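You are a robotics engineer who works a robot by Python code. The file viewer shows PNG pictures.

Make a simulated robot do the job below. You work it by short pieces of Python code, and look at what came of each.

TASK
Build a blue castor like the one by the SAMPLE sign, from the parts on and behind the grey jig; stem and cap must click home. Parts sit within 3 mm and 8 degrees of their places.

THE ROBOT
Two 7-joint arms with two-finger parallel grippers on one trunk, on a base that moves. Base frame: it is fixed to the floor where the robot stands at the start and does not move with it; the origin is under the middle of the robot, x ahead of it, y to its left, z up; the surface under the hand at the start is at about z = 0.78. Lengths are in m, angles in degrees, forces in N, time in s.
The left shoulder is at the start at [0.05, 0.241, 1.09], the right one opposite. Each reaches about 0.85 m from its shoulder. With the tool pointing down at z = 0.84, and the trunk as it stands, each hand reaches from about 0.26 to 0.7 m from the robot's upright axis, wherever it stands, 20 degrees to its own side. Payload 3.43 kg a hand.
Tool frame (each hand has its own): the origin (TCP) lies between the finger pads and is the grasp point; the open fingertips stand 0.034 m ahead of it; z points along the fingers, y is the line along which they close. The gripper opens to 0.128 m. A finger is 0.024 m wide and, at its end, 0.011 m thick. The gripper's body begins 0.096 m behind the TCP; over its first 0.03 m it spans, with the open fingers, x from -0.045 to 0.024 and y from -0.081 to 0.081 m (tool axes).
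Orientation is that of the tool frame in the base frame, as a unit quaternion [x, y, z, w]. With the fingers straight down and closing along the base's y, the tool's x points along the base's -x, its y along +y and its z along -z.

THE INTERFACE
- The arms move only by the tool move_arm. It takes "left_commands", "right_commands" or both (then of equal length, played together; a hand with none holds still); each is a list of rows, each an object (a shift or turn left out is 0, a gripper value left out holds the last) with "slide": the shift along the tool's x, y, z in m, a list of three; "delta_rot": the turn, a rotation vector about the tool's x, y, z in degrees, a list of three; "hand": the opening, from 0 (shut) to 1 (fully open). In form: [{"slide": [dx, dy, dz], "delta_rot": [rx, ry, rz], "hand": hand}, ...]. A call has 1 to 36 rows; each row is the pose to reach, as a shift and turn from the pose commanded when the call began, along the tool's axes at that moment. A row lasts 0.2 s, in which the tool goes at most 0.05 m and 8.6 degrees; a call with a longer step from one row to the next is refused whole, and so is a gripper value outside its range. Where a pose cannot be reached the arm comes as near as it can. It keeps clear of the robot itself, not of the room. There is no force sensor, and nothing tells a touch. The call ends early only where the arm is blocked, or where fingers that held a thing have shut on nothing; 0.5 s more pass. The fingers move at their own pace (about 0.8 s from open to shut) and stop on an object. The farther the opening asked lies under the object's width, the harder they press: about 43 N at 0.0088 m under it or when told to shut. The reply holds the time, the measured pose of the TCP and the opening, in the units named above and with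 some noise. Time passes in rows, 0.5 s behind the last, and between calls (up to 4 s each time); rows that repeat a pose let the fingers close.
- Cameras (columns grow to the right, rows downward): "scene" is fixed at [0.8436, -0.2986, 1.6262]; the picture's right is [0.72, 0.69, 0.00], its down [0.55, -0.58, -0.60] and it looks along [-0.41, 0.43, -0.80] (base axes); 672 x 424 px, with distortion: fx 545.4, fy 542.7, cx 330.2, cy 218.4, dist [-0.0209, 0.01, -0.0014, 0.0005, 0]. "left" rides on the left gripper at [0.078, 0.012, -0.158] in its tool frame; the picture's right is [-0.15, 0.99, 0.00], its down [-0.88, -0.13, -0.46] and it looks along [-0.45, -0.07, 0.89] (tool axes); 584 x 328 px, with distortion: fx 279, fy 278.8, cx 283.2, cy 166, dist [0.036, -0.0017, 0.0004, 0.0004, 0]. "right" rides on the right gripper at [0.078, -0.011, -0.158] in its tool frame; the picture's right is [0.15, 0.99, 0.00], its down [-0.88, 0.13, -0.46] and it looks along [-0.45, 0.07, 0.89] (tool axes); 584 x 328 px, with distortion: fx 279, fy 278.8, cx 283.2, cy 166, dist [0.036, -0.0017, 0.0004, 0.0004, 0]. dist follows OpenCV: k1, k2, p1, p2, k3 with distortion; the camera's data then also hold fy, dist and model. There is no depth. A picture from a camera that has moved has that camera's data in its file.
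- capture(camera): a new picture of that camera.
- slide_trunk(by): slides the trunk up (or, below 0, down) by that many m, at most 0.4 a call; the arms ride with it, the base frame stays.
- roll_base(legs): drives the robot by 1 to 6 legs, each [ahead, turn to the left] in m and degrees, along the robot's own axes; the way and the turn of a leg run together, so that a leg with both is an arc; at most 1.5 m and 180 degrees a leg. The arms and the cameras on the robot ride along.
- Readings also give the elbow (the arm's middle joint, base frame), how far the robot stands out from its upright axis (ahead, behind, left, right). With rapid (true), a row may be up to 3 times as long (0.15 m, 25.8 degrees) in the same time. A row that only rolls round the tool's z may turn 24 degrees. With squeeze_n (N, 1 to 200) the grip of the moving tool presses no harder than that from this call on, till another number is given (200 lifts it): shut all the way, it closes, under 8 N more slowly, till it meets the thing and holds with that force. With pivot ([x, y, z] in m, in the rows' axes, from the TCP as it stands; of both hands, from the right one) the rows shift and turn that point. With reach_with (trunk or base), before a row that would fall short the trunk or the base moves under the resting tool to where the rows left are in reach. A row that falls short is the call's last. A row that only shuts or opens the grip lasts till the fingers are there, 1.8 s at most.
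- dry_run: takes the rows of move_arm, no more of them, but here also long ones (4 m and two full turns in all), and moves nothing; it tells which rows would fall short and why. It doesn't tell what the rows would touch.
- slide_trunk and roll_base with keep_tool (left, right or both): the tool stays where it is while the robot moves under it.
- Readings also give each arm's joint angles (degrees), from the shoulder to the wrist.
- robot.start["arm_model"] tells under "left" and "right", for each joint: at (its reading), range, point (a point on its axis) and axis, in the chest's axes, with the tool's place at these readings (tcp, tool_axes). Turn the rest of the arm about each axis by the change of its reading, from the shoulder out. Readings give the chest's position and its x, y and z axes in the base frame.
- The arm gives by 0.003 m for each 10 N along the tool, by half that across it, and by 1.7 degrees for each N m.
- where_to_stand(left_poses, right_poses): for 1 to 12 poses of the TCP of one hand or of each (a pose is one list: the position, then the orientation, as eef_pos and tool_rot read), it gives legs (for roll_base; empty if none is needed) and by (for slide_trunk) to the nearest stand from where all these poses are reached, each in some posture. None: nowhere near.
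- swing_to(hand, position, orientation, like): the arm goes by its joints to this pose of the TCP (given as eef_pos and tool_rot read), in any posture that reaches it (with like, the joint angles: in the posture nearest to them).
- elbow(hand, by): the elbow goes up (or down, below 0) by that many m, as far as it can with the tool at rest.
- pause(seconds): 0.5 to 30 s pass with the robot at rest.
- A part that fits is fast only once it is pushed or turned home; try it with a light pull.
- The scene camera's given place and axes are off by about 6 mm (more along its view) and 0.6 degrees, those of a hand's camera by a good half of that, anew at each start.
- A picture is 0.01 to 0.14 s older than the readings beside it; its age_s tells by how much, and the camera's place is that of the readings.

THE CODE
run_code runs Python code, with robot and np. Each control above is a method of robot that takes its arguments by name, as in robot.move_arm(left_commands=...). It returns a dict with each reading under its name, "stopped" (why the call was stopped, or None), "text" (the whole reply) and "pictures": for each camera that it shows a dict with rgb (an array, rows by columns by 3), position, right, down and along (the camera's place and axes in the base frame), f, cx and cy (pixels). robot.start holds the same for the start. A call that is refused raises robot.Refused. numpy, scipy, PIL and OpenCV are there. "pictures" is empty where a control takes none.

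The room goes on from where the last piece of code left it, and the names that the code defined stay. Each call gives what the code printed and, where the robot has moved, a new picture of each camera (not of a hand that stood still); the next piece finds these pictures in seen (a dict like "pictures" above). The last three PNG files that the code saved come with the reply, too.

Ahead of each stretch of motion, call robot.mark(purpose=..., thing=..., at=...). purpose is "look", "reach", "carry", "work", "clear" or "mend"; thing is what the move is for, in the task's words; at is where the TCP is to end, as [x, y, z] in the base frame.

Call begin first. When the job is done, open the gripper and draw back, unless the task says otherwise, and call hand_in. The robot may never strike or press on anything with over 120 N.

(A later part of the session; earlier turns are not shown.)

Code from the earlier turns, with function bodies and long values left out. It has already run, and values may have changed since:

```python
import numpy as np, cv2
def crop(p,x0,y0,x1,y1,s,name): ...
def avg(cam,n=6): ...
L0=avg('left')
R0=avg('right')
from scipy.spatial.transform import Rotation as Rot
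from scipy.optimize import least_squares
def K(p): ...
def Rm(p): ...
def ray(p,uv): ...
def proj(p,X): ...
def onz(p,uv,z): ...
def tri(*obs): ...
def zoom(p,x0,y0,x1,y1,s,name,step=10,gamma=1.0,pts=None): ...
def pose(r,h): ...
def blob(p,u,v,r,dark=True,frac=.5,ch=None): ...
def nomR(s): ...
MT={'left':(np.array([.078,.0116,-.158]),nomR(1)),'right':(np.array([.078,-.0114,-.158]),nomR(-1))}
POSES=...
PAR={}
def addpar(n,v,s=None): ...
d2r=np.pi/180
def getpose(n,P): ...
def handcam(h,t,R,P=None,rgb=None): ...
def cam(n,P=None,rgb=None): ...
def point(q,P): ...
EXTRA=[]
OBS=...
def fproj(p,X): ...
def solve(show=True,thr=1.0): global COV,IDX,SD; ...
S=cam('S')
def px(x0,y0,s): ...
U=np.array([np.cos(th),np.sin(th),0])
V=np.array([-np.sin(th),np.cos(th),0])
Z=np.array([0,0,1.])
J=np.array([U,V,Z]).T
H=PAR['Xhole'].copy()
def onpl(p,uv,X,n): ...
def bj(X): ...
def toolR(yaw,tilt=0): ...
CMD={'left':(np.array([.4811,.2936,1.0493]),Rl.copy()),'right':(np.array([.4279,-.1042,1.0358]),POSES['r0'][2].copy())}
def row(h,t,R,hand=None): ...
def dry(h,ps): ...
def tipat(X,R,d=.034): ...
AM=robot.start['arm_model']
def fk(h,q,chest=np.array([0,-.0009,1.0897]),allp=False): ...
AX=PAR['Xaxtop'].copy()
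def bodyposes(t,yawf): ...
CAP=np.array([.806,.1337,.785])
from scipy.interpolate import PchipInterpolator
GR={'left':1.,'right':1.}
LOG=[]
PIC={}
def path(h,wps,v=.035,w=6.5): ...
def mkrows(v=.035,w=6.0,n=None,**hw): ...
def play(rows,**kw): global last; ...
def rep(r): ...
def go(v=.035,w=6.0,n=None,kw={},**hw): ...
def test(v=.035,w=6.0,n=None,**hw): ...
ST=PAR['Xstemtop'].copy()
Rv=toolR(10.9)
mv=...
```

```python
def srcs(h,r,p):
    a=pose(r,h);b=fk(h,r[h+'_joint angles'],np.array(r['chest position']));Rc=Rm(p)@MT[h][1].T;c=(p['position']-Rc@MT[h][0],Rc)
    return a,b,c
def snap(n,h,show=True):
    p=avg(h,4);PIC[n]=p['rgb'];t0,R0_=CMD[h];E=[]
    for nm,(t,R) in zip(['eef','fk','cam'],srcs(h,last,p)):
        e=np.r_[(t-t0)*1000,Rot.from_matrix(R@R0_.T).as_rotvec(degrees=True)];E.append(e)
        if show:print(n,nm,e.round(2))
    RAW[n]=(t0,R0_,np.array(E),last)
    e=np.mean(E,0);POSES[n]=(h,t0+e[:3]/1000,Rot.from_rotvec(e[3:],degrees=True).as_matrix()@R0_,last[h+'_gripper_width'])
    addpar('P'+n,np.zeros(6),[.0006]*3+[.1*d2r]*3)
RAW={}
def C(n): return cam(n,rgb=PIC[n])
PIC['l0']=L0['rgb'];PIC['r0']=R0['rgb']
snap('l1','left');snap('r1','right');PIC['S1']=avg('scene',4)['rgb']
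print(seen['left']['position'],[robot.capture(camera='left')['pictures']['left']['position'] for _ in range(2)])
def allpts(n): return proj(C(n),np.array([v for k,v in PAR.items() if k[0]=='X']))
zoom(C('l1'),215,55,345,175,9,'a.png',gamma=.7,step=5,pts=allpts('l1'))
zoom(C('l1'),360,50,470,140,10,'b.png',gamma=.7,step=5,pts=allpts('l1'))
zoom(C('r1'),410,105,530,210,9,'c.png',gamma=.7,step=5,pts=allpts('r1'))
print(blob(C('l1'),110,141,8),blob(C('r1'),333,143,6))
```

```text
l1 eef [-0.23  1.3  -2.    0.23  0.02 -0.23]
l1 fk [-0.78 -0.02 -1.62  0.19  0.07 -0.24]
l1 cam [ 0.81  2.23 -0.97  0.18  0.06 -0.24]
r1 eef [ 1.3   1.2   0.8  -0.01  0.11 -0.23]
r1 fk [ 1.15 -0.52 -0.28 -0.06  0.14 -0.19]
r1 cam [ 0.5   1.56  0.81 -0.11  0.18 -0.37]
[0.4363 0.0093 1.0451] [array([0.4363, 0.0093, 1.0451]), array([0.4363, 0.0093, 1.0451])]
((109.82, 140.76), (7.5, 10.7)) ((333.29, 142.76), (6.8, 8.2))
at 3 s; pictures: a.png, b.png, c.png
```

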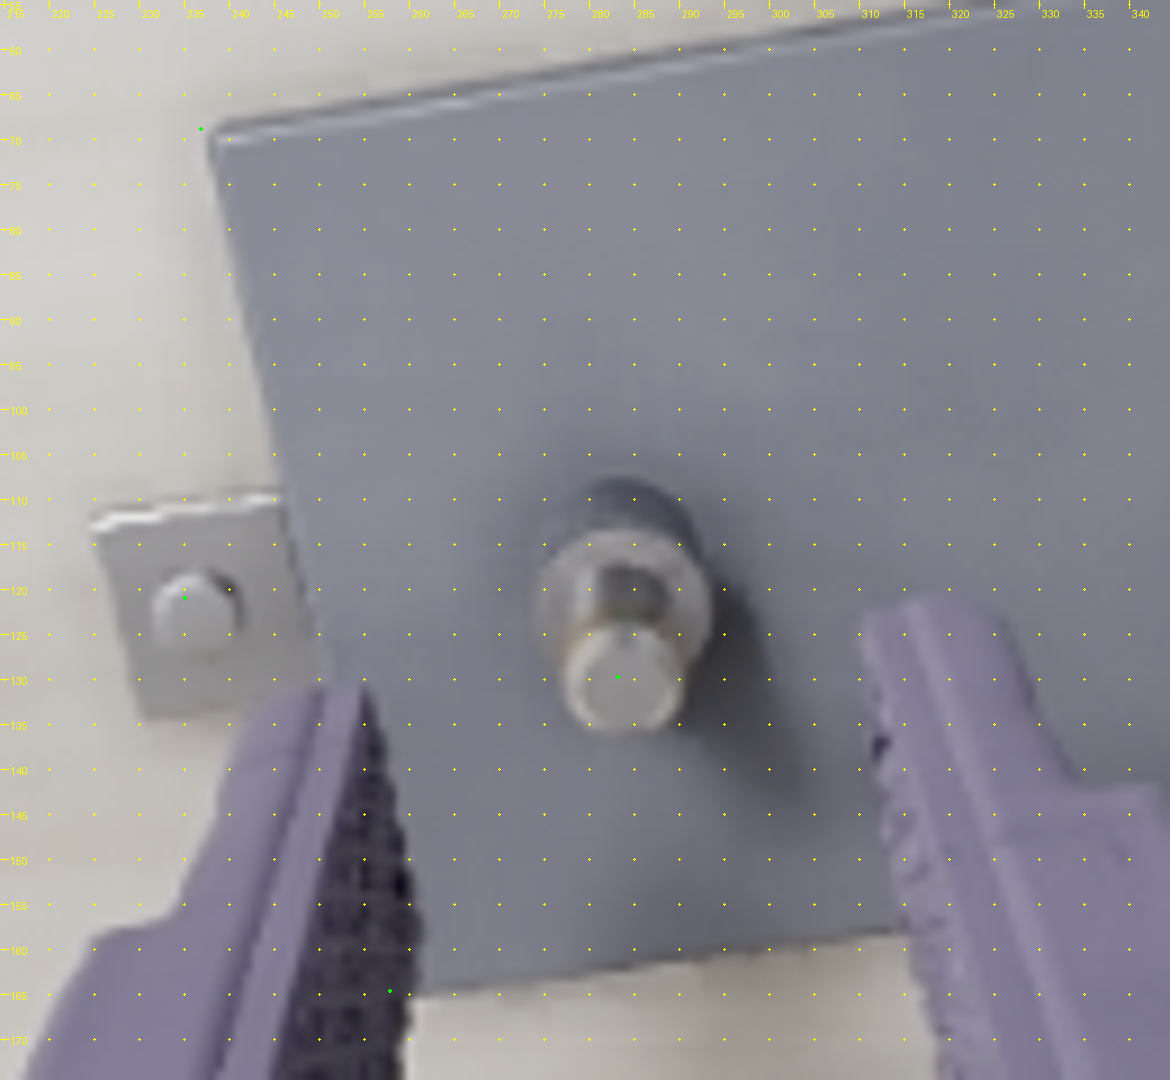

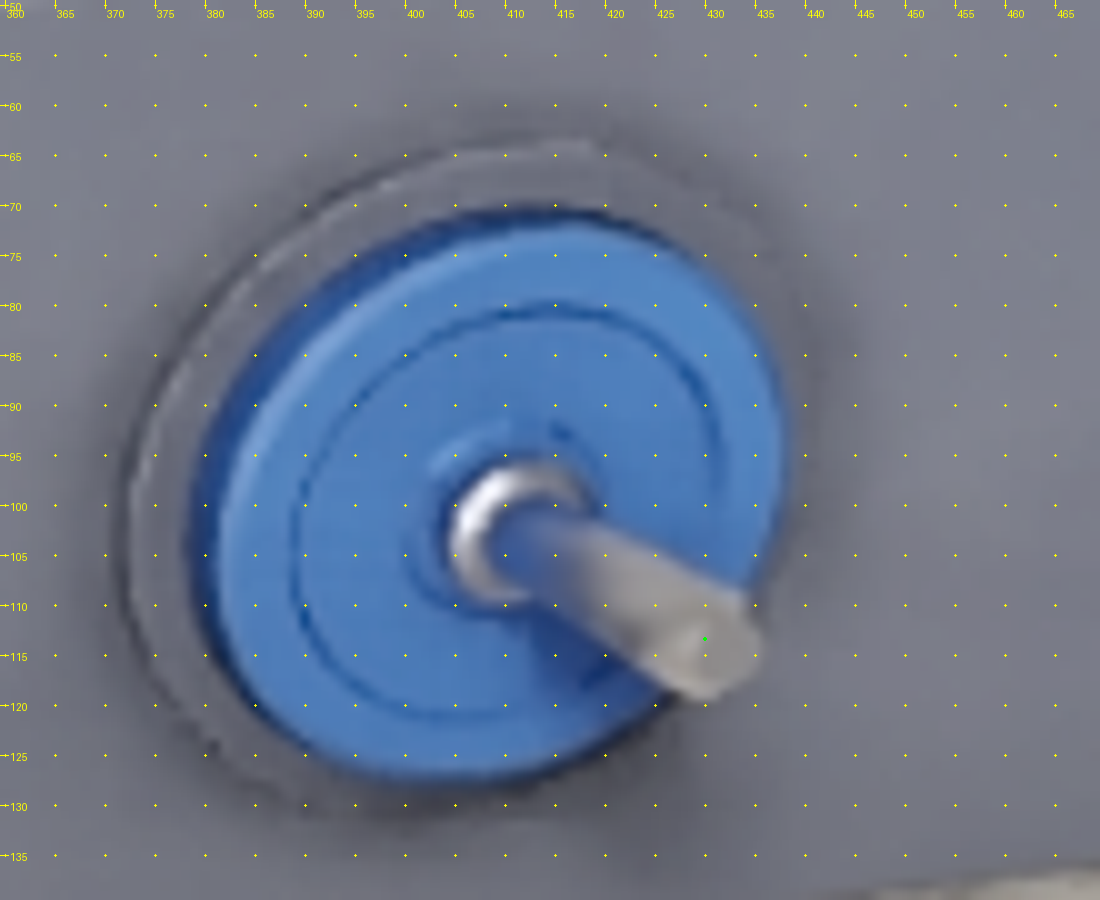

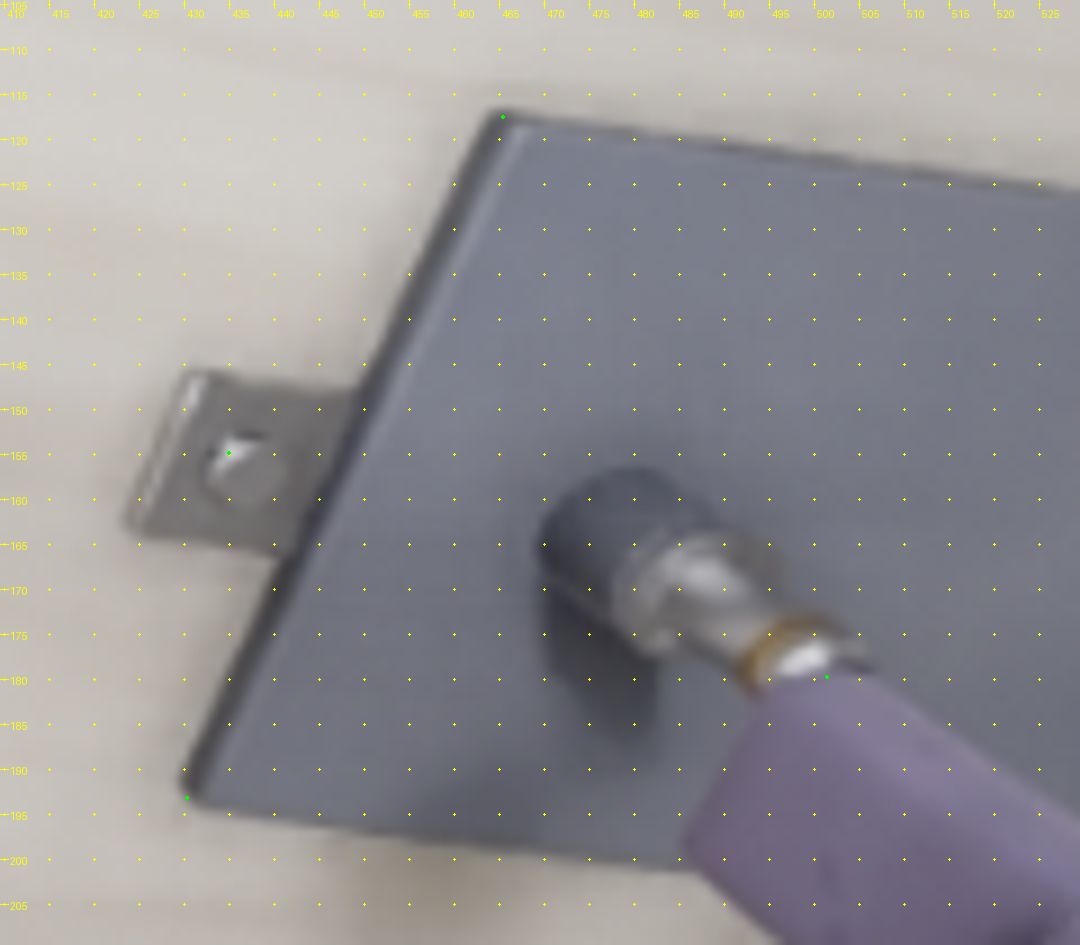

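```python
OBS=[o for o in OBS if o[1] not in('screwR','screwL')];PAR.pop('XscrewR');PAR.pop('XscrewL')
addpar('Xcollar',[.514,.0106,.804]);addpar('Xaxbase',[.493,.1226,.80])
OBS+=[('l1','c_nr',(238,69.5),.6),('r1','c_nr',(466,118),.6),('r1','c_fr',(431.3,194),.6),('l1','stemtop',(283.7,130),.3),('l1','axtop',(431,114.5),.5),
('l1','wheel',(109.82,140.76),.3),('r1','wheel',(333.29,142.76),.4),('l1','collar',(283.7,123),.5),('r1','collar',(487.3,170.2),.8),('l0','collar',(103.6,135.4),.5),
('l1',('tip','l1',1,-1),(254.8,130.6),.6),('l1',('tip','l1',1,1),(310,122.6),.6),('r1',('tip','l1',1,-1),(505.5,179.3),1.),
('l1','axbase',(411.6,102.8),.5),('l0','axbase',(171.5,111.3),.6),('r0','axbase',(422.8,151.7),.6),('S','axbase',(344.1,245.3),.6)]
solve()
zoom(C('l1'),480,30,584,130,10,'a.png',gamma=.5,step=5)
```

```text
cost 32.5 n 99
scene [  3.6   3.2  -0.5  -1.9   8.3 -10.5] +- [3.3 3.4 2.  3.8 3.5 2.3]
left [-2.3  2.4 -6.   3.2  4.1  3. ] +- [0.4 0.7 1.  3.  1.8 1.4]
right [ 0.9  0.1 -4.6 -1.6 -0.1 -1.9] +- [0.4 0.7 1.  2.9 1.9 1.4]
fing [11.6  0.6 34.2] +- [0.1 0.2 0.7]
scr [  22.1   29.6   54.  -103.3] +- [1.5 0.8 1.4 1.8]
Xc_nr [472.9 -32.  785. ] +- [0.6 0.5 1.2]
Xc_fr [569.4 -13.3 785. ] +- [0.8 0.6 1.2]
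Xc_nl [412.4 280.8 785. ] +- [0.8 0.8 1.2]
Xc_fl [508.9 299.2 785.1] +- [0.9 0.9 1.2]
Xhole [468.2 252.3 839.3] +- [0.7 0.6 1.2]
Xaxtop [492.9 123.  840.4] +- [0.7 0.7 1.4]
Xstemtop [514.   10.7 827.1] +- [0.7 0.5 1.5]
Xwheel [ 543.8 -157.8  792.4] +- [0.7 0.6 1.3]
Xcollar [514.6  10.8 805.8] +- [0.7 0.6 1.3]
Xaxbase [493.  123.5 803.8] +- [0.7 0.7 1.4]
at 3 s; pictures: a.png
```

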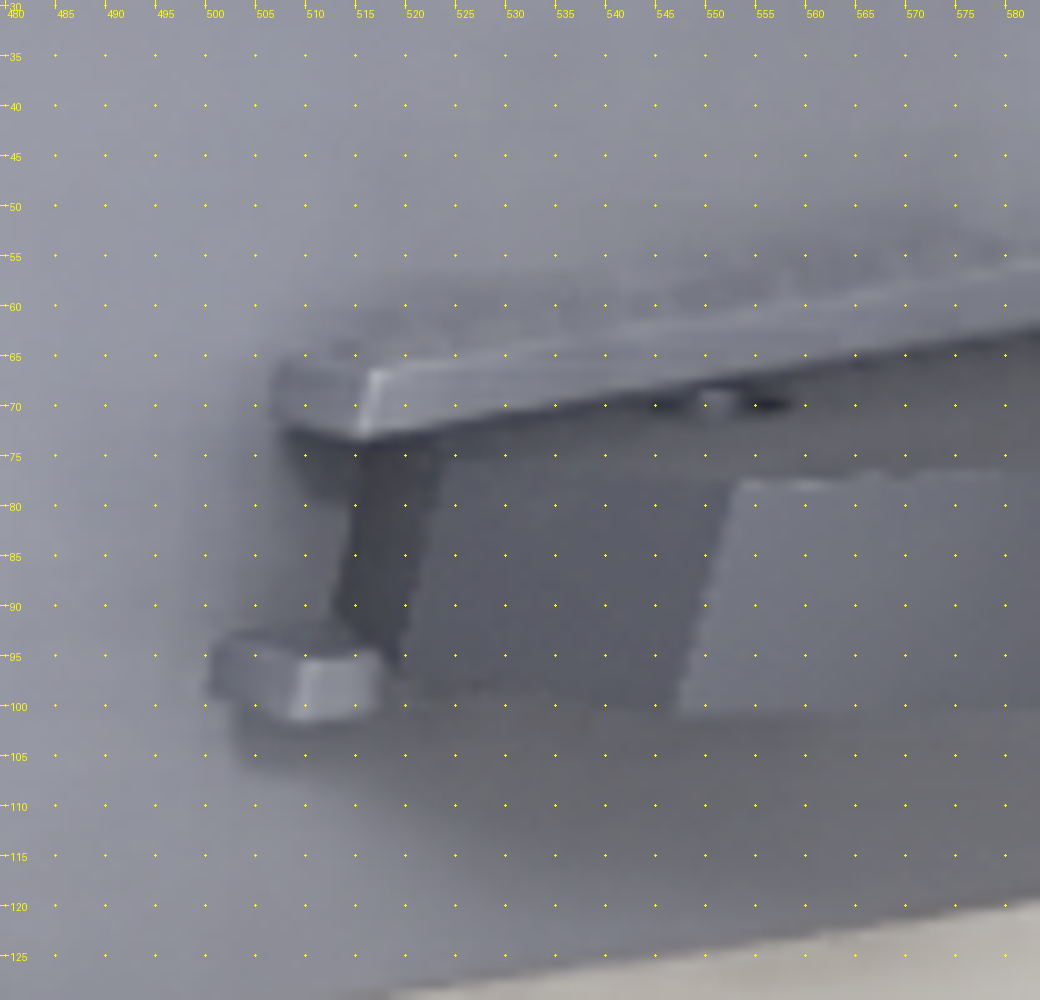

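```python
t1,R1,_=getpose('l1',PAR);off=t1-CMD['left'][0];print(off)
tg=np.array([.5143,.0108,.8075+.0342])-off
robot.mark(purpose='reach',thing='stem',at=tg.tolist())
rows=mkrows(v=.015,left=[(tg,Rv,.2)])
rows['left_commands'].append(dict(rows['left_commands'][-1],hand=0.))
play(rows)
snap('l2','left');PIC['r1b']=avg('right',4)['rgb']
zoom(C('l2'),235,85,335,175,10,'a.png',gamma=.7,step=5,pts=allpts('l2'))
zoom(cam('r1',rgb=PIC['r1b']),440,135,540,220,10,'b.png',gamma=.7,step=5,pts=allpts('r1'))
```

```text
[-0.00027544  0.00072041 -0.00160097]
t 4.8 stopped None chest [-0.0, -0.0009, 1.0899]
left cmd [0.5146 0.0101 0.8433] err mm [-0.4  1.3 -0.6] deg [0.23 0.02 0.01] w 0.0095 [92.5, 8.4, -96.1, 71.4, -85.9, 85.6, -106.3]
right cmd [ 0.525 -0.225  0.92 ] err mm [1.  1.3 1.1] deg [-0.01  0.11 -0.35] w 0.0828 [97.4, 39.0, -89.2, 83.8, -84.8, 96.1, -145.6]
l2 eef [-0.38  1.32 -0.6   0.23  0.02  0.01]
l2 fk [-0.47  0.09 -0.76  0.25  0.03  0.09]
l2 cam [0.95 2.37 0.13 0.21 0.06 0.08]
at 5 s; pictures: scene, left, a.png, b.png
```

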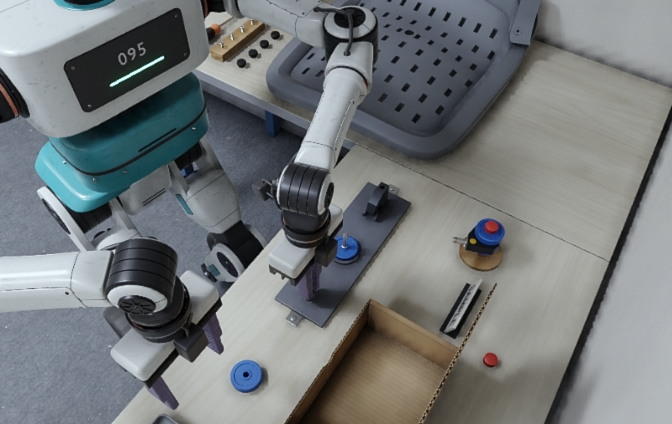

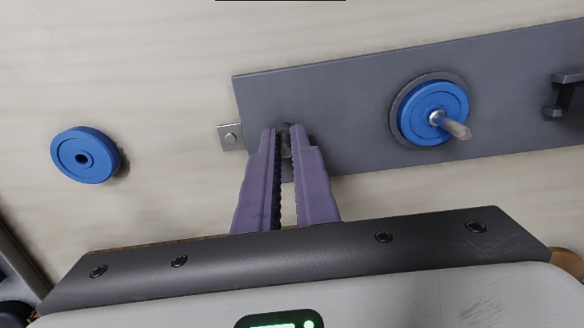

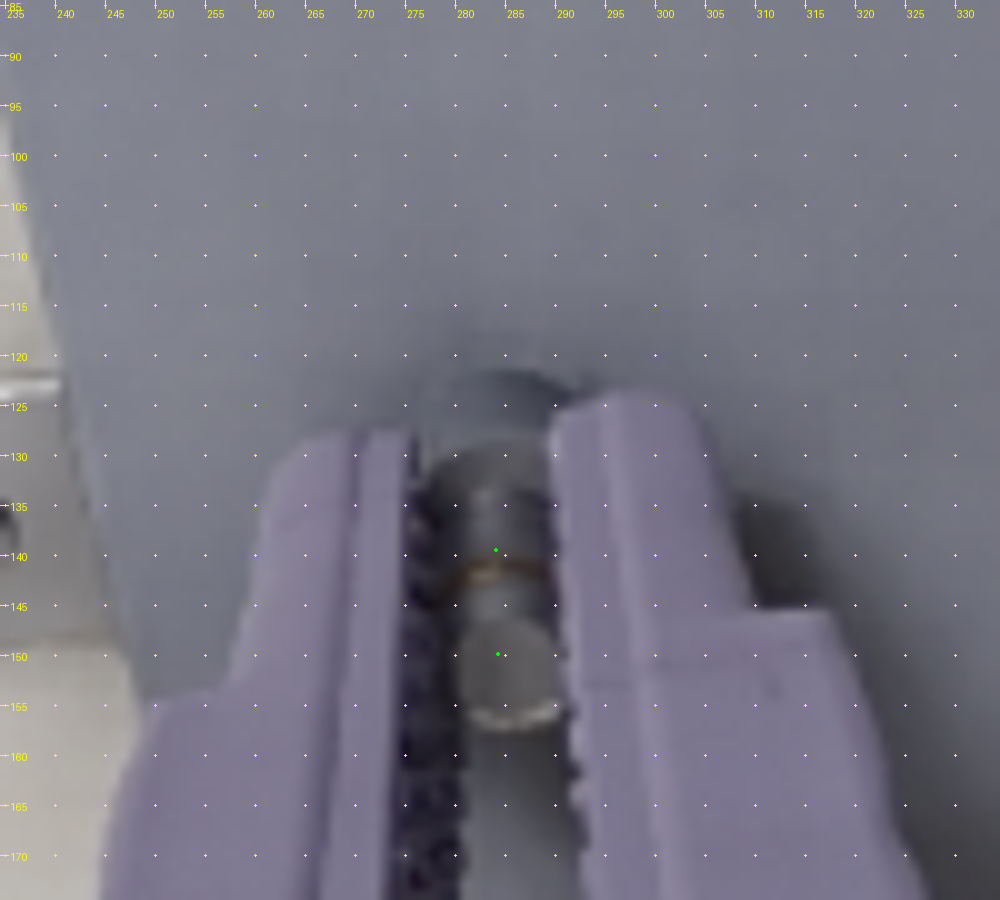

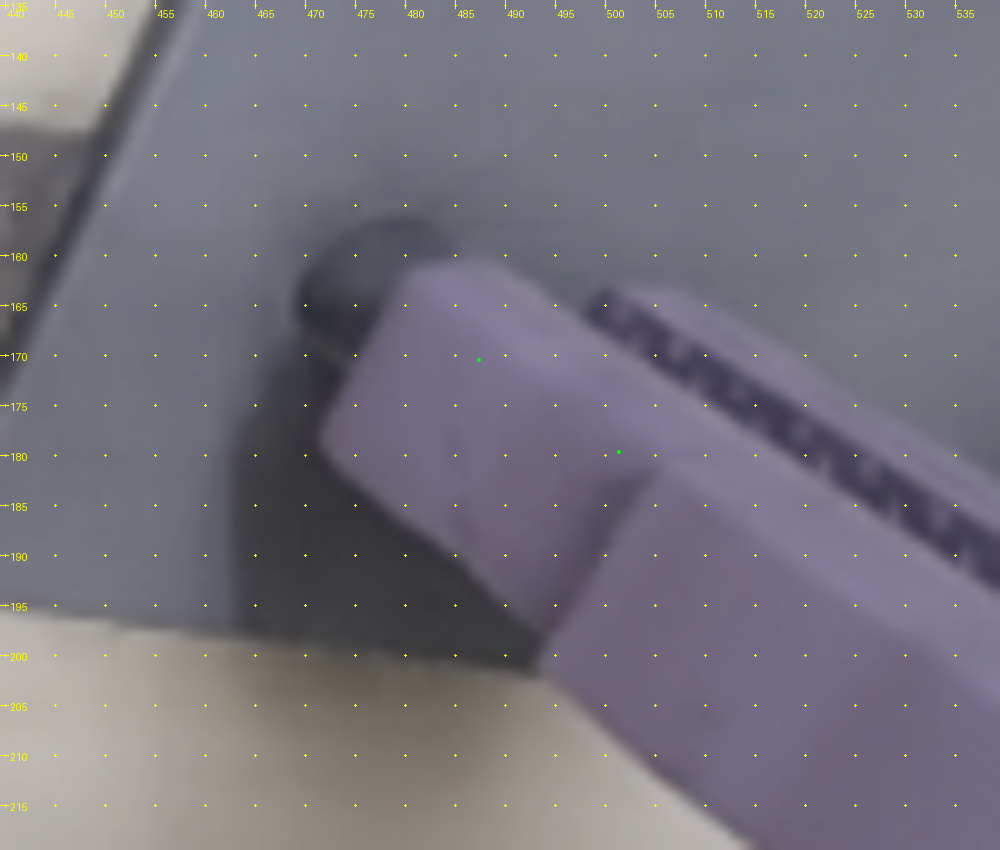

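```python
TG=CMD['left'][0].copy()
robot.mark(purpose='carry',thing='stem',at=[.468,.252,.877])
go(v=.015,left=[(TG+.04*Z,Rv)])
snap('l3','left');PIC['r1c']=avg('right',4)['rgb'];PIC['S3']=avg('scene',4)['rgb']
zoom(C('l3'),235,85,335,175,10,'a.png',gamma=.7,step=5,pts=allpts('l3'))
zoom(cam('r1',rgb=PIC['r1c']),450,145,530,215,13,'b.png',gamma=.7,step=5,pts=proj(C('r1'),[[.5143,.0108,z] for z in np.arange(.785,.87,.01)]))
zoom(cam('S',rgb=PIC['S3']),285,260,335,310,18,'c.png',gamma=.7,step=5,pts=proj(cam('S'),[[.5143,.0108,z] for z in np.arange(.785,.87,.01)]))
```

```text
t 6.1 stopped None chest [-0.0, -0.001, 1.0899]
left cmd [0.5146 0.0101 0.8833] err mm [ 0.  -0.1  0.1] deg [0.23 0.02 0.01] w 0.0095 [96.0, 8.2, -93.8, 70.7, -83.5, 89.4, -106.7]
right cmd [ 0.525 -0.225  0.92 ] err mm [1.  1.3 1.1] deg [-0.01  0.11 -0.35] w 0.0828 [97.4, 39.0, -89.2, 83.8, -84.8, 96.1, -145.6]
l3 eef [ 0.02 -0.08  0.1   0.23  0.02  0.01]
l3 fk [ 0.61 -0.91 -0.2   0.21  0.02  0.14]
l3 cam [ 1.22  0.56 -0.03  0.21  0.1   0.08]
at 6 s; pictures: scene, left, a.png, b.png, c.png
```

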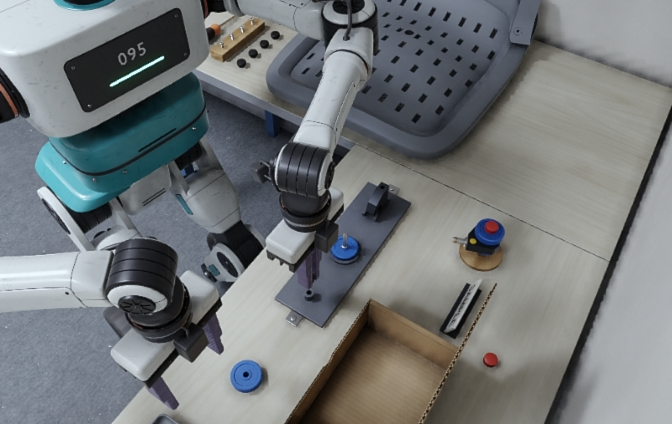

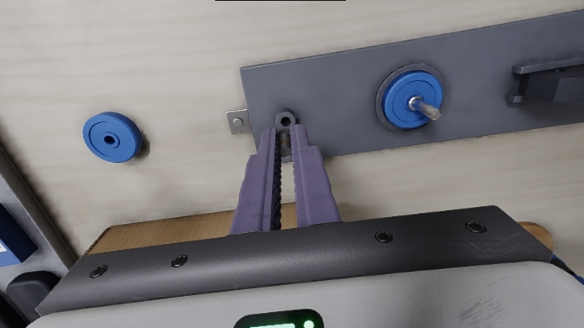

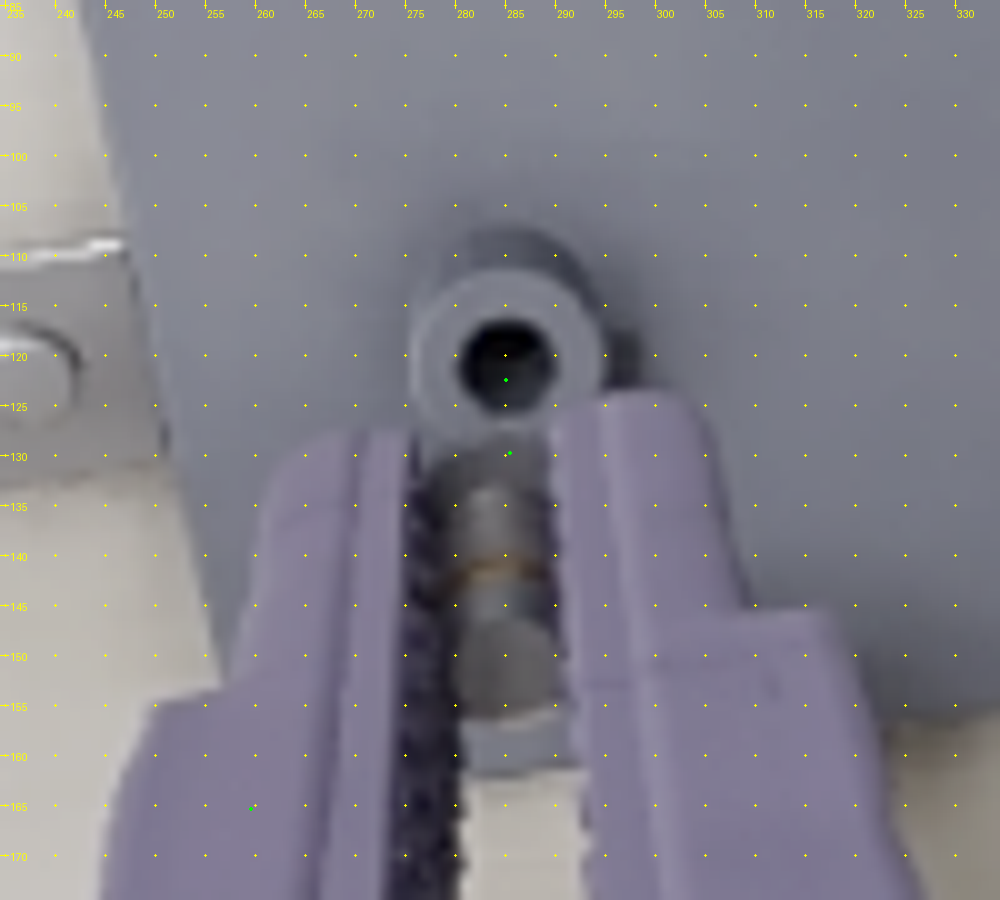

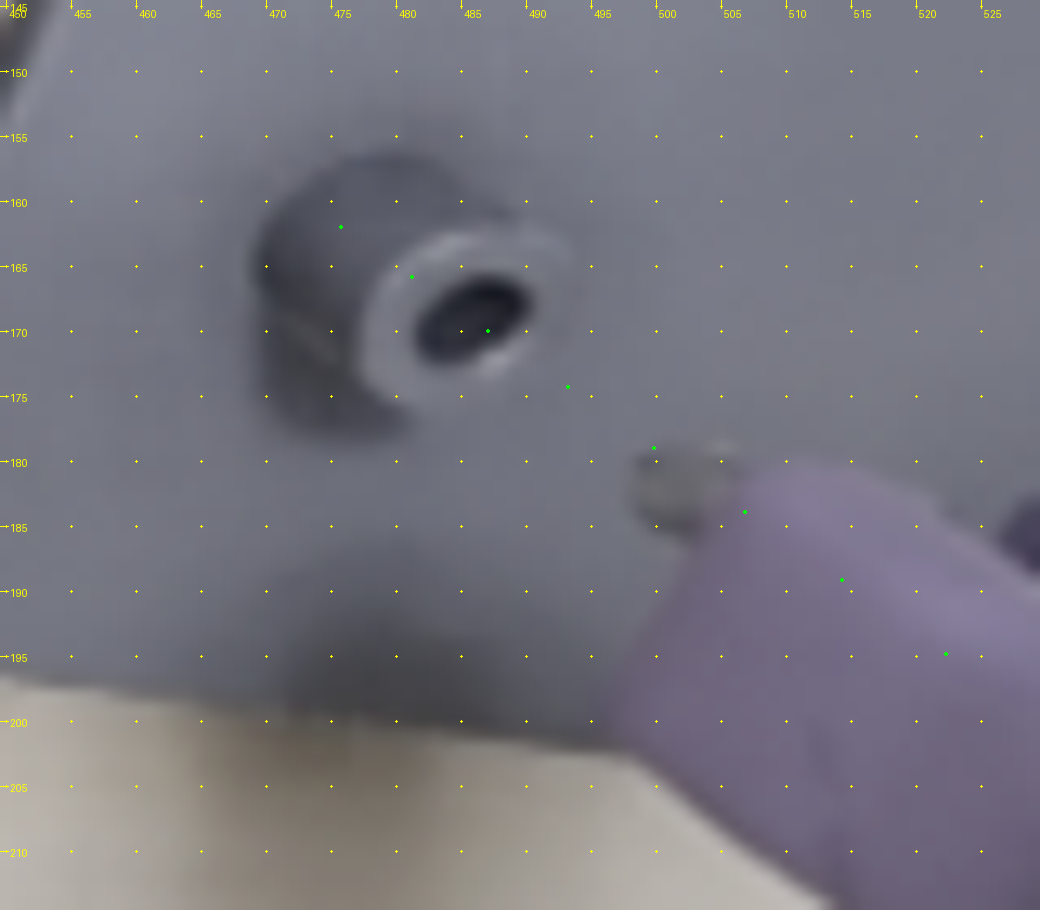

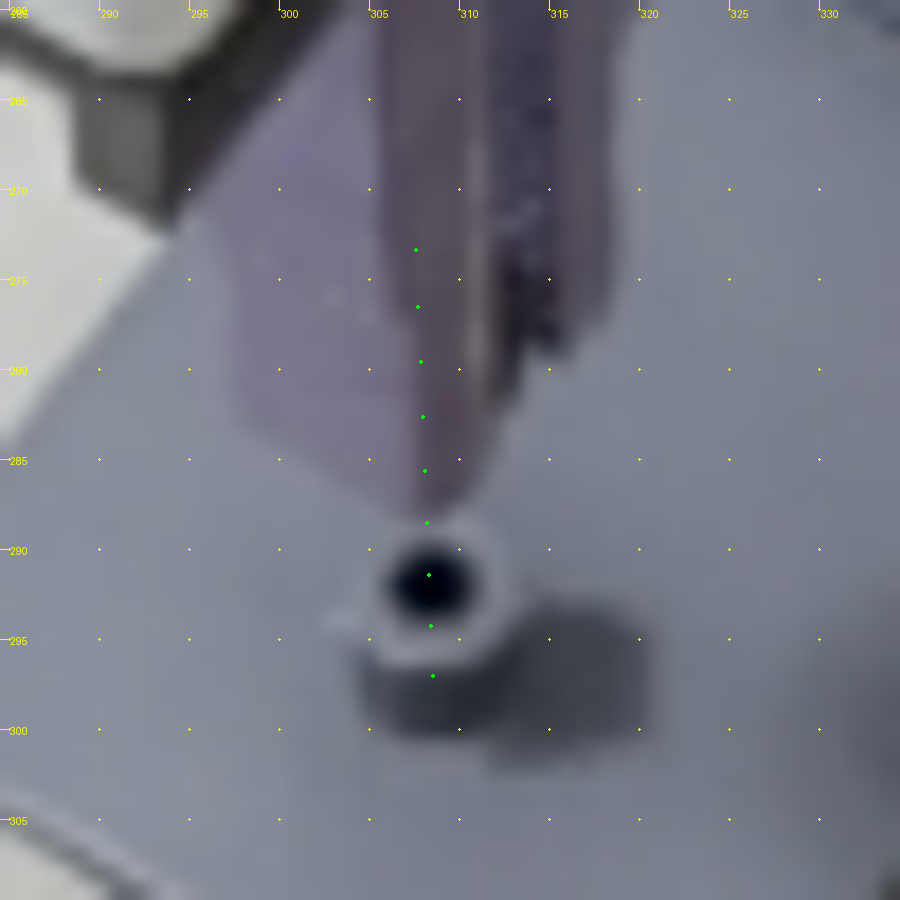

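```python
def pic(n): return {'rgb':PIC[n]}
addpar('Xholder',[.5143,.0108,.803])
b3=blob(pic('l3'),285,121,7);br=blob(pic('r1c'),486,169,7);bs=blob(pic('S3'),308.5,292,4);print(b3,br,bs)
w2=blob(pic('l2'),81,159,10);w3=blob(pic('l3'),108,140,8);print(w2,w3)
OBS+=[('l3','holder',b3[0],.2),('r1','holder',br[0],.25),('S','holder',bs[0],.25),('l2','wheel',w2[0],.3),('l3','wheel',w3[0],.3),('l2','stemtop',(285.2,151.5),.7),
('r1',('tip','l2',1,1),(499.7,162.7),.6),('r1',('tip','l3',1,1),(528.7,182.3),.8),('l3',('tip','l3',1,1),(289.2,125.3),.8),('l3',('tip','l3',1,-1),(275.8,127.2),.8)]
EXTRA.append(lambda P:np.r_[(P['Xholder']-P['Xcollar'])[:2]/.0004,(P['Xstemtop']-P['Xcollar'])[:2]/.0002,(P['Xaxtop']-P['Xaxbase'])[:2]/.0002])
zoom(C('l2'),220,60,480,150,5,'a.png',gamma=.7,step=10,pts=allpts('l2'))
solve()
t3,R3,_=getpose('l3',PAR)
for y in(-.0005,0,.0005):print('pin tip in hand',(R3.T@(onpl(C('r1'),(501.5,182),t3+R3[:,1]*y,R3[:,1])-t3)*1000).round(1))
t2,R2,_=getpose('l2',PAR)
for k in('holder','collar','stemtop'):print(k,(R2.T@(PAR['X'+k]-t2)*1000).round(1),(R3.T@(PAR['X'+k]-t3)*1000).round(1))
for n in POSES:print(n,(PAR['P'+n]*1000).round(1))
def stretch(rgb,lo,hi): return np.clip((rgb.astype(float)-lo)/(hi-lo)*255,0,255).astype(np.uint8)
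def circ(c,r,R=np.eye(3),n=24): a=np.linspace(0,2*np.pi,n,endpoint=False);return np.array(c)+r*(np.outer(np.cos(a),R[:,0])+np.outer(np.sin(a),R[:,1]))
zoom({'rgb':stretch(PIC['r1c'],40,130)},485,168,520,198,28,'b.png',step=5,pts=proj(C('r1'),np.vstack([circ(t3+R3@[0,0,z],.0038,R3) for z in(.055,.04)])))
zoom({'rgb':stretch(PIC['l3'],10,130)},265,108,305,162,20,'c.png',step=5,pts=proj(C('l3'),np.vstack([circ(t3+R3@[0,0,z],r,R3) for z,r in((.055,.0038),(.037,.0087),(.015,.004))])))
```

```text
((285.16, 121.17), (9.5, 9.8)) ((485.8, 169.05), (5.6, 9.5)) ((308.56, 292.06), (4.2, 4.7))
((80.96, 158.51), (8.7, 13.0)) ((108.9, 139.58), (7.7, 11.1))
cost 38.6 n 122
scene [  3.6   2.9  -0.6  -2.3   8.5 -10.8] +- [3.2 3.2 1.9 3.5 3.5 2.1]
left [-2.3  2.3 -5.9  3.   4.3  2.8] +- [0.4 0.6 0.9 2.7 1.8 1.4]
right [ 0.9  0.1 -4.5 -1.6 -0.1 -1.7] +- [0.4 0.6 0.9 2.5 1.7 1.3]
fing [11.6  0.5 34.2] +- [0.1 0.2 0.7]
scr [  22.1   29.6   53.9 -103.3] +- [1.4 0.7 1.3 1.7]
Xc_nr [473.1 -31.8 784.7] +- [0.5 0.5 1. ]
Xc_fr [569.5 -13.1 784.8] +- [0.6 0.6 1.1]
Xc_nl [412.5 280.9 784.7] +- [0.7 0.7 1.1]
Xc_fl [509.  299.4 784.9] +- [0.8 0.8 1.1]
Xhole [468.3 252.5 839.2] +- [0.6 0.6 1.1]
Xaxtop [493.2 123.4 840. ] +- [0.5 0.6 1.2]
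Xstemtop [514.5  11.  826.7] +- [0.5 0.4 1.2]
Xwheel [ 543.9 -157.7  791.9] +- [0.5 0.5 1.1]
Xcollar [514.5  11.  805.8] +- [0.5 0.4 1.2]
Xaxbase [493.1 123.4 803.9] +- [0.5 0.6 1.3]
Xholder [514.5  11.  802.6] +- [0.4 0.4 1. ]
pin tip in hand [-0.4 -0.5 53.6]
pin tip in hand [-0.6 -0.  54.2]
pin tip in hand [-0.8  0.5 54.7]
holder [-0.2 -0.2 40.2] [ 0.5  0.8 80.9]
collar [-0.2 -0.2 37.1] [ 0.6  0.8 77.7]
stemtop [-0.2 -0.1 16.2] [ 0.6  0.8 56.8]
l0 [ 0.1  0.1 -0.   0.1  0.2 -0.2]
r0 [ 0.2  0.5  0.  -0.1 -0.4  0.1]
l1 [-0.1 -0.3 -0.2 -0.3  0.2  0. ]
r1 [ 0.  -0.  -0.  -0.1  0.2 -0.5]
l2 [-0.3 -0.3 -0.  -0.5 -0.1  0.4]
l3 [ 0.1  0.1  0.2 -0.2 -0.2  0.3]
at 6 s; pictures: a.png, b.png, c.png
```

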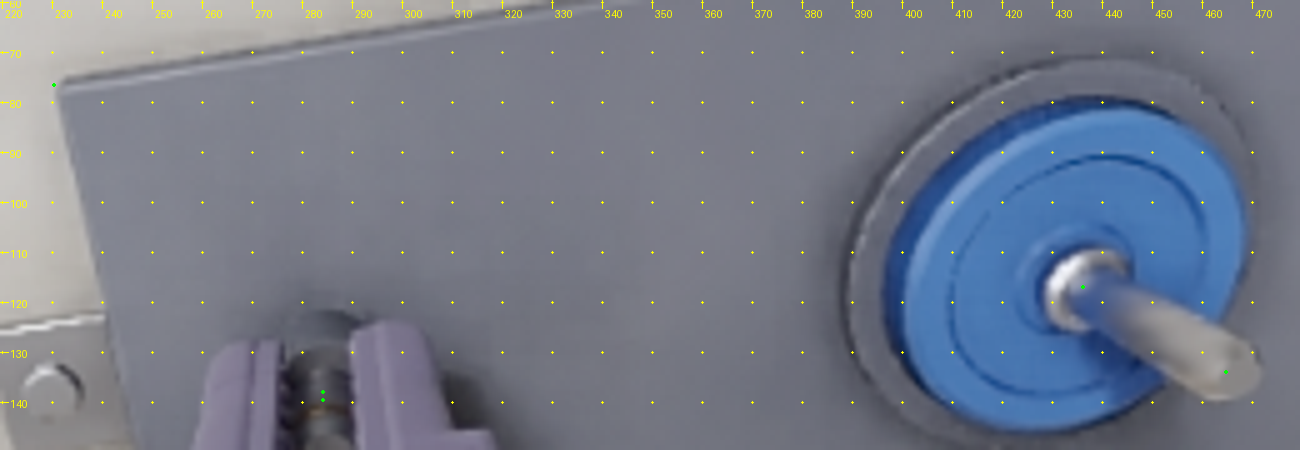

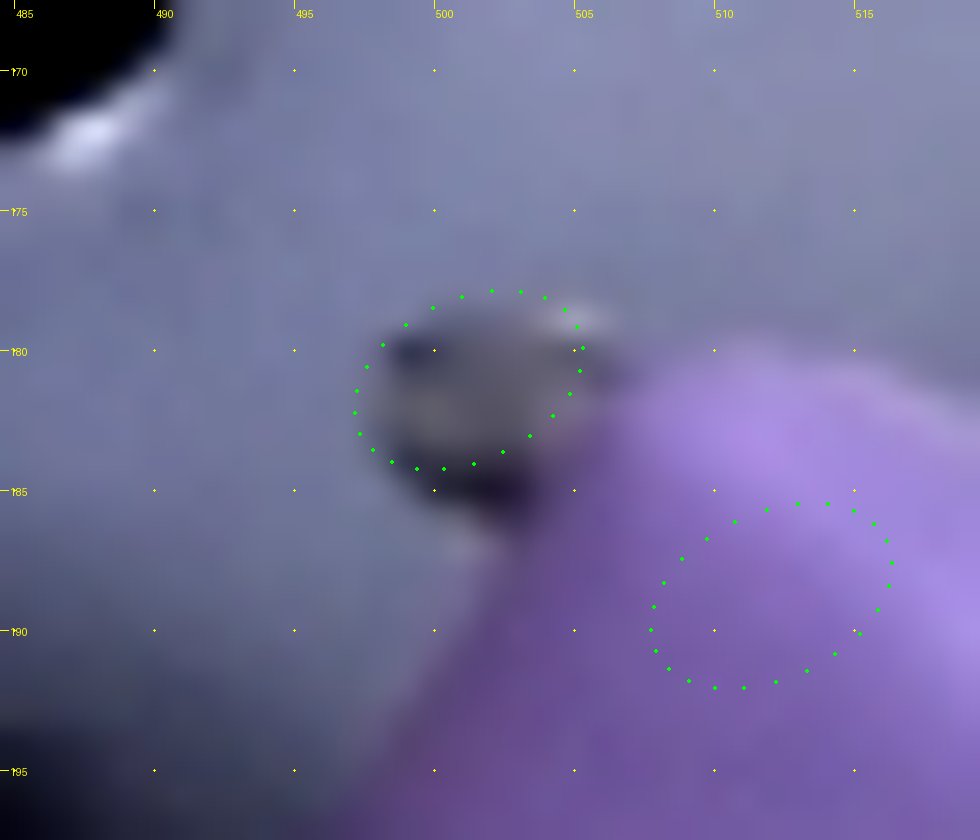

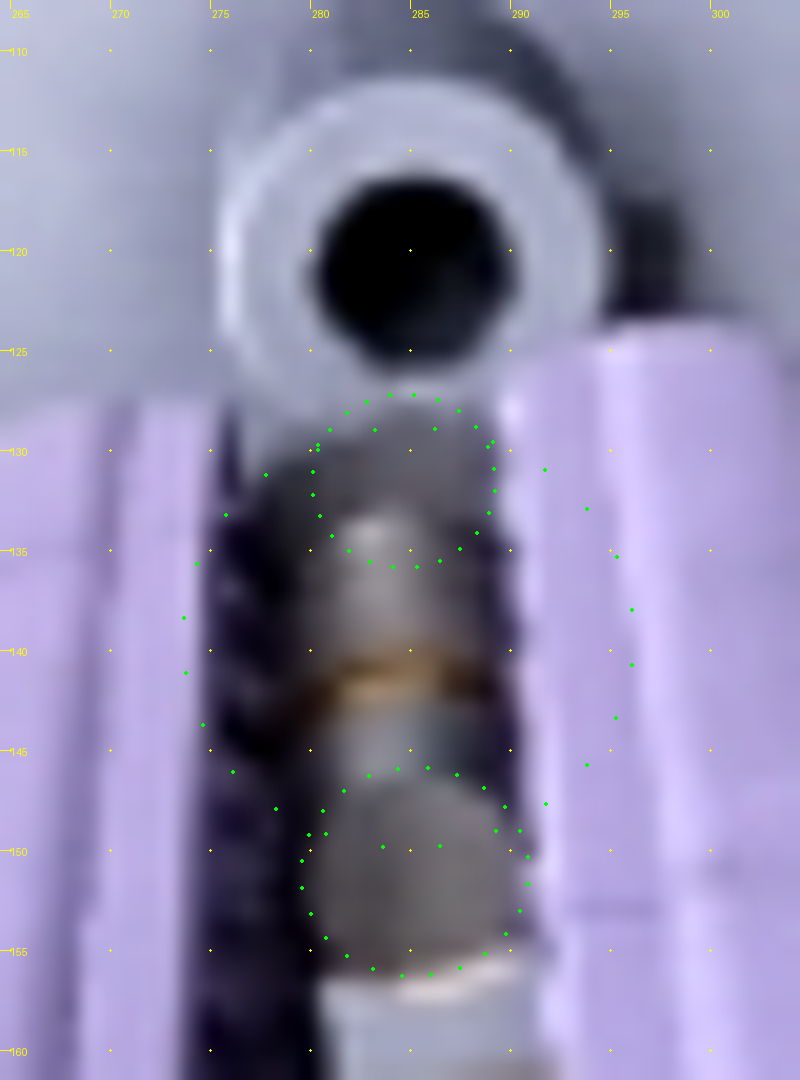

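```python
OBS+=[('l2','c_nr',(231.3,77.3),.6),('l2','axtop',(465.8,134.8),.6),('l2','axbase',(437.2,117.8),.6)]
H=PAR['Xhole'].copy();PIN=np.array([-.0003,-.0001,.055])
tg=H-Rv@PIN+.024*Z
go(left=[([.508,.04,.922],Rv),([.475,.215,.937],Rv),(tg+.008*Z,Rv),(tg,Rv)])
snap('l4','left')
zoom(C('l4'),215,65,365,175,8,'a.png',gamma=.6,step=5,pts=allpts('l4'))
zoom(C('l4'),110,85,210,165,10,'b.png',gamma=.7,step=5,pts=allpts('l4'))
```

```text
t 8.5 stopped None chest [-0.0, 0.0005, 1.0888]
left cmd [0.468  0.2525 0.9182] err mm [-0.6  1.4  0.1] deg [ 0.23  0.02 -0.  ] w 0.0095 [102.0, 50.5, -94.0, 100.1, -81.7, 94.1, -119.4]
right cmd [ 0.525 -0.225  0.92 ] err mm [1.1 1.1 1.1] deg [-0.01  0.11 -0.35] w 0.0828 [97.6, 39.0, -89.2, 83.7, -84.7, 96.3, -145.6]
l4 eef [-0.62  1.39  0.11  0.23  0.02 -0.  ]
l4 fk [-1.18  1.67  0.57  0.27  0.06  0.09]
l4 cam [ 0.46  1.29 -0.02  0.26  0.18  0.17]
at 8 s; pictures: scene, left, a.png, b.png
```

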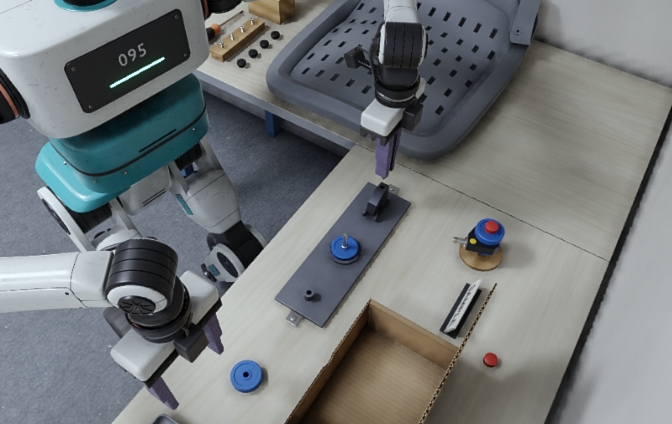

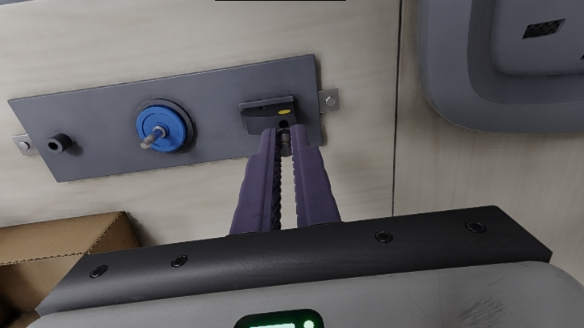

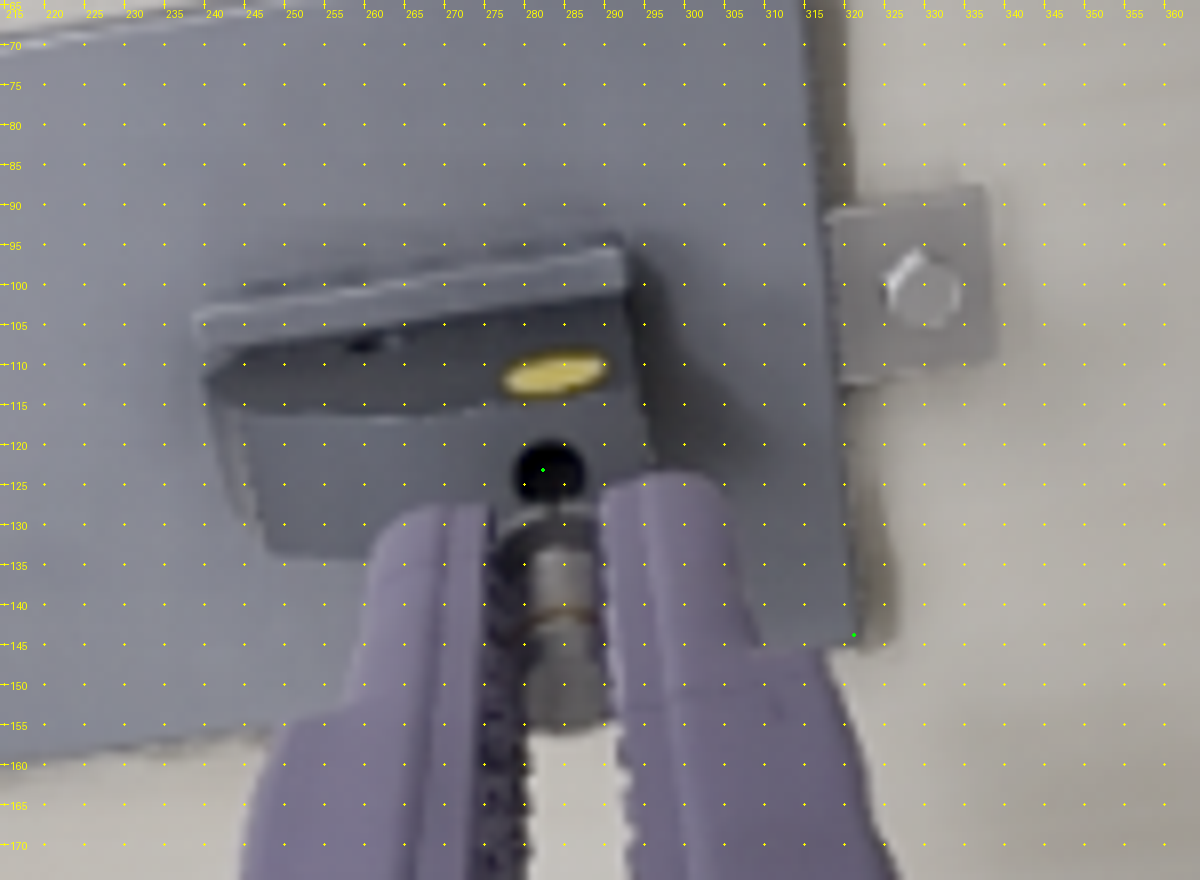

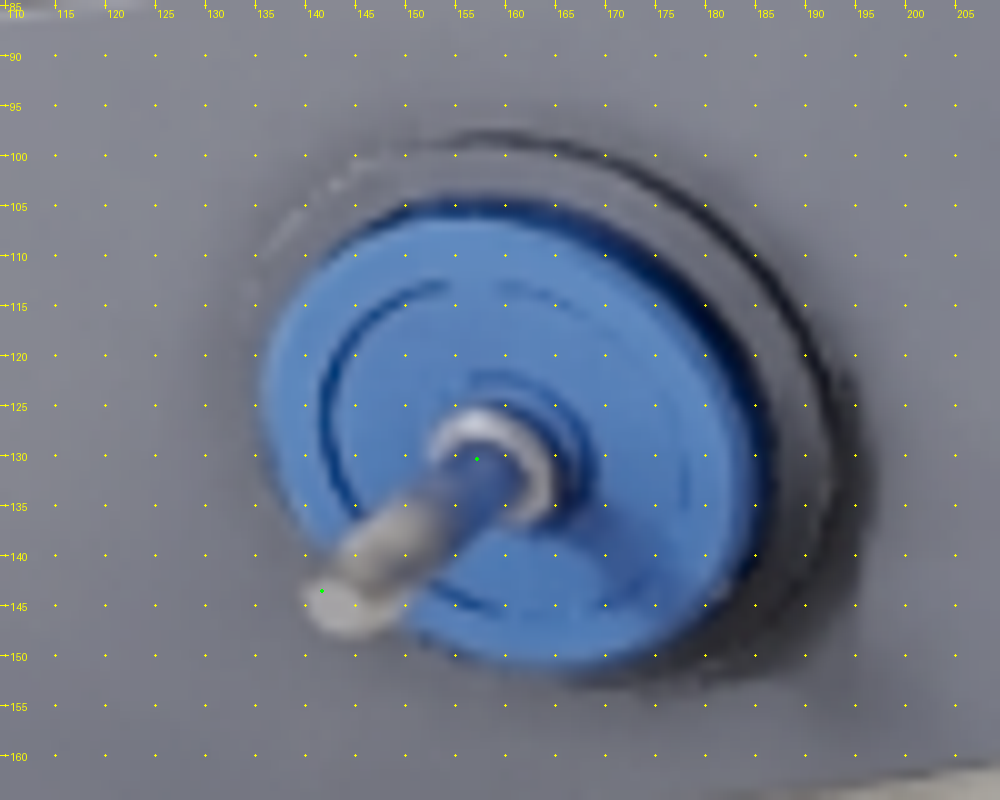

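```python
from scipy.ndimage import map_coordinates,gaussian_filter1d
def fitc(p,c,r,R=np.eye(3),sign=1,ch=(1/3,1/3,1/3),rng=.0015,keep=None,fixr=False,it=3):
    g=p['rgb'].astype(float)@np.array(ch);c=np.array(c,float)
    for k in range(it):
        P2=[]
        for a in np.linspace(0,2*np.pi,48,endpoint=False):
            d=R[:,0]*np.cos(a)+R[:,1]*np.sin(a);rs=np.linspace(r-rng,r+rng,61);uv=fproj(p,c+np.outer(rs,d))
            if keep and not keep(*uv[30]):continue
            s=gaussian_filter1d(map_coordinates(g,uv.T[::-1],order=3,mode='nearest'),3,order=1,mode='nearest')*sign;i=s.argmax()
            if 2<i<58:P2.append(rs[i]*np.array([np.cos(a),np.sin(a)]))
        P2=np.array(P2);o=least_squares(lambda x:np.linalg.norm(P2-x[:2],axis=1)-(r if fixr else x[2]),[0,0,r],loss='cauchy',f_scale=.0002,x_scale=.001)
        c=c+R[:,:2]@o.x[:2];r=r if fixr else o.x[2]
    uv=fproj(p,c);print('  circle',uv.round(2),'r',round(r*1000,2),'n',len(P2),'rms',round(np.median(np.abs(o.fun))*1000,2),'c',(c*1000).round(1));return tuple(uv)
p=C('l4')
h4=fitc(p,onz(p,(283.2,123.6),H[2]),.0042,keep=lambda u,v:v<127)
ho4=fitc(p,onz(p,(54,146),.8026),.0044)
fitc(C('l3'),PAR['Xholder'],.0044)
YC=(1,1,-2)
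d4=blob(p,284,111,9,dark=False,ch=YC);d0=blob(L0,250,78,7,dark=False,ch=YC);dr=blob(R0,531,150,9,dark=False,ch=YC);print(d4,d0,dr)
addpar('Xdot',H+J@[-.009,.002,-.009])
OBS+=[('l4','hole',h4,.2),('l4','holder',ho4,.25),('l4','axtop',(143.6,145),.5),('l4','axbase',(158.4,131.2),.5),('l4','c_fl',(321.7,144.6),.6),('l4','dot',d4[0],.3),('l0','dot',d0[0],.4),('r0','dot',dr[0],.4)]
solve()
t4,R4,_=getpose('l4',PAR);print('hole in hand',(R4.T@(PAR['Xhole']-t4)*1000).round(2),'pin->hole',((PAR['Xhole']-t4-R4@PIN)*1000).round(2),'off',((t4-CMD['left'][0])*1000).round(2))
```

```text
circle [283.17 123.99] r 4.27 n 35 rms 0.05 c [469.  253.2 839.2]
  circle [ 52.67 145.59] r 4.59 n 48 rms 0.05 c [515.5  12.4 802.6]
  circle [285.29 121.24] r 4.55 n 48 rms 0.05 c [514.6  11.1 802.6]
((283.81, 111.38), (4.5, 11.7)) ((250.11, 77.78), (3.6, 8.4)) ((531.0, 150.32), (4.4, 10.4))
cost 44.3 n 141
scene [  3.5   2.7  -1.1  -2.5   8.8 -10.6] +- [3.2 3.2 1.9 3.5 3.4 2.1]
left [-2.3  2.3 -6.1  2.6  3.9  3.5] +- [0.4 0.6 0.9 2.6 1.7 1.3]
right [ 0.9  0.1 -4.7 -1.9 -0.3 -1.4] +- [0.4 0.6 0.9 2.5 1.7 1.3]
fing [11.6  0.6 34.2] +- [0.1 0.2 0.7]
scr [  22.1   29.6   54.  -103.3] +- [1.4 0.7 1.3 1.7]
Xc_nr [473.2 -31.7 784.7] +- [0.5 0.4 1. ]
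Xc_fr [569.7 -13.1 784.7] +- [0.6 0.6 1. ]
Xc_nl [412.7 281.2 784.7] +- [0.7 0.7 1.1]
Xc_fl [509.3 299.6 784.8] +- [0.7 0.7 1.1]
Xhole [468.5 252.7 839.1] +- [0.5 0.5 1. ]
Xaxtop [493.4 123.8 840. ] +- [0.5 0.4 1. ]
Xstemtop [514.6  11.1 826.6] +- [0.5 0.4 1.2]
Xwheel [ 544.  -157.7  791.9] +- [0.5 0.5 1.1]
Xcollar [514.7  11.1 805.7] +- [0.5 0.4 1.2]
Xaxbase [493.4 123.8 804. ] +- [0.5 0.4 1.1]
Xholder [514.7  11.2 802.4] +- [0.4 0.4 1. ]
Xdot [459.2 252.9 830.6] +- [0.5 0.5 1.2]
hole in hand [-1.38 -1.35 79.39] pin->hole [  1.26  -0.93 -24.4 ] off [-1.    0.92  0.35]
at 8 s; pictures: none, as the robot has not moved
```

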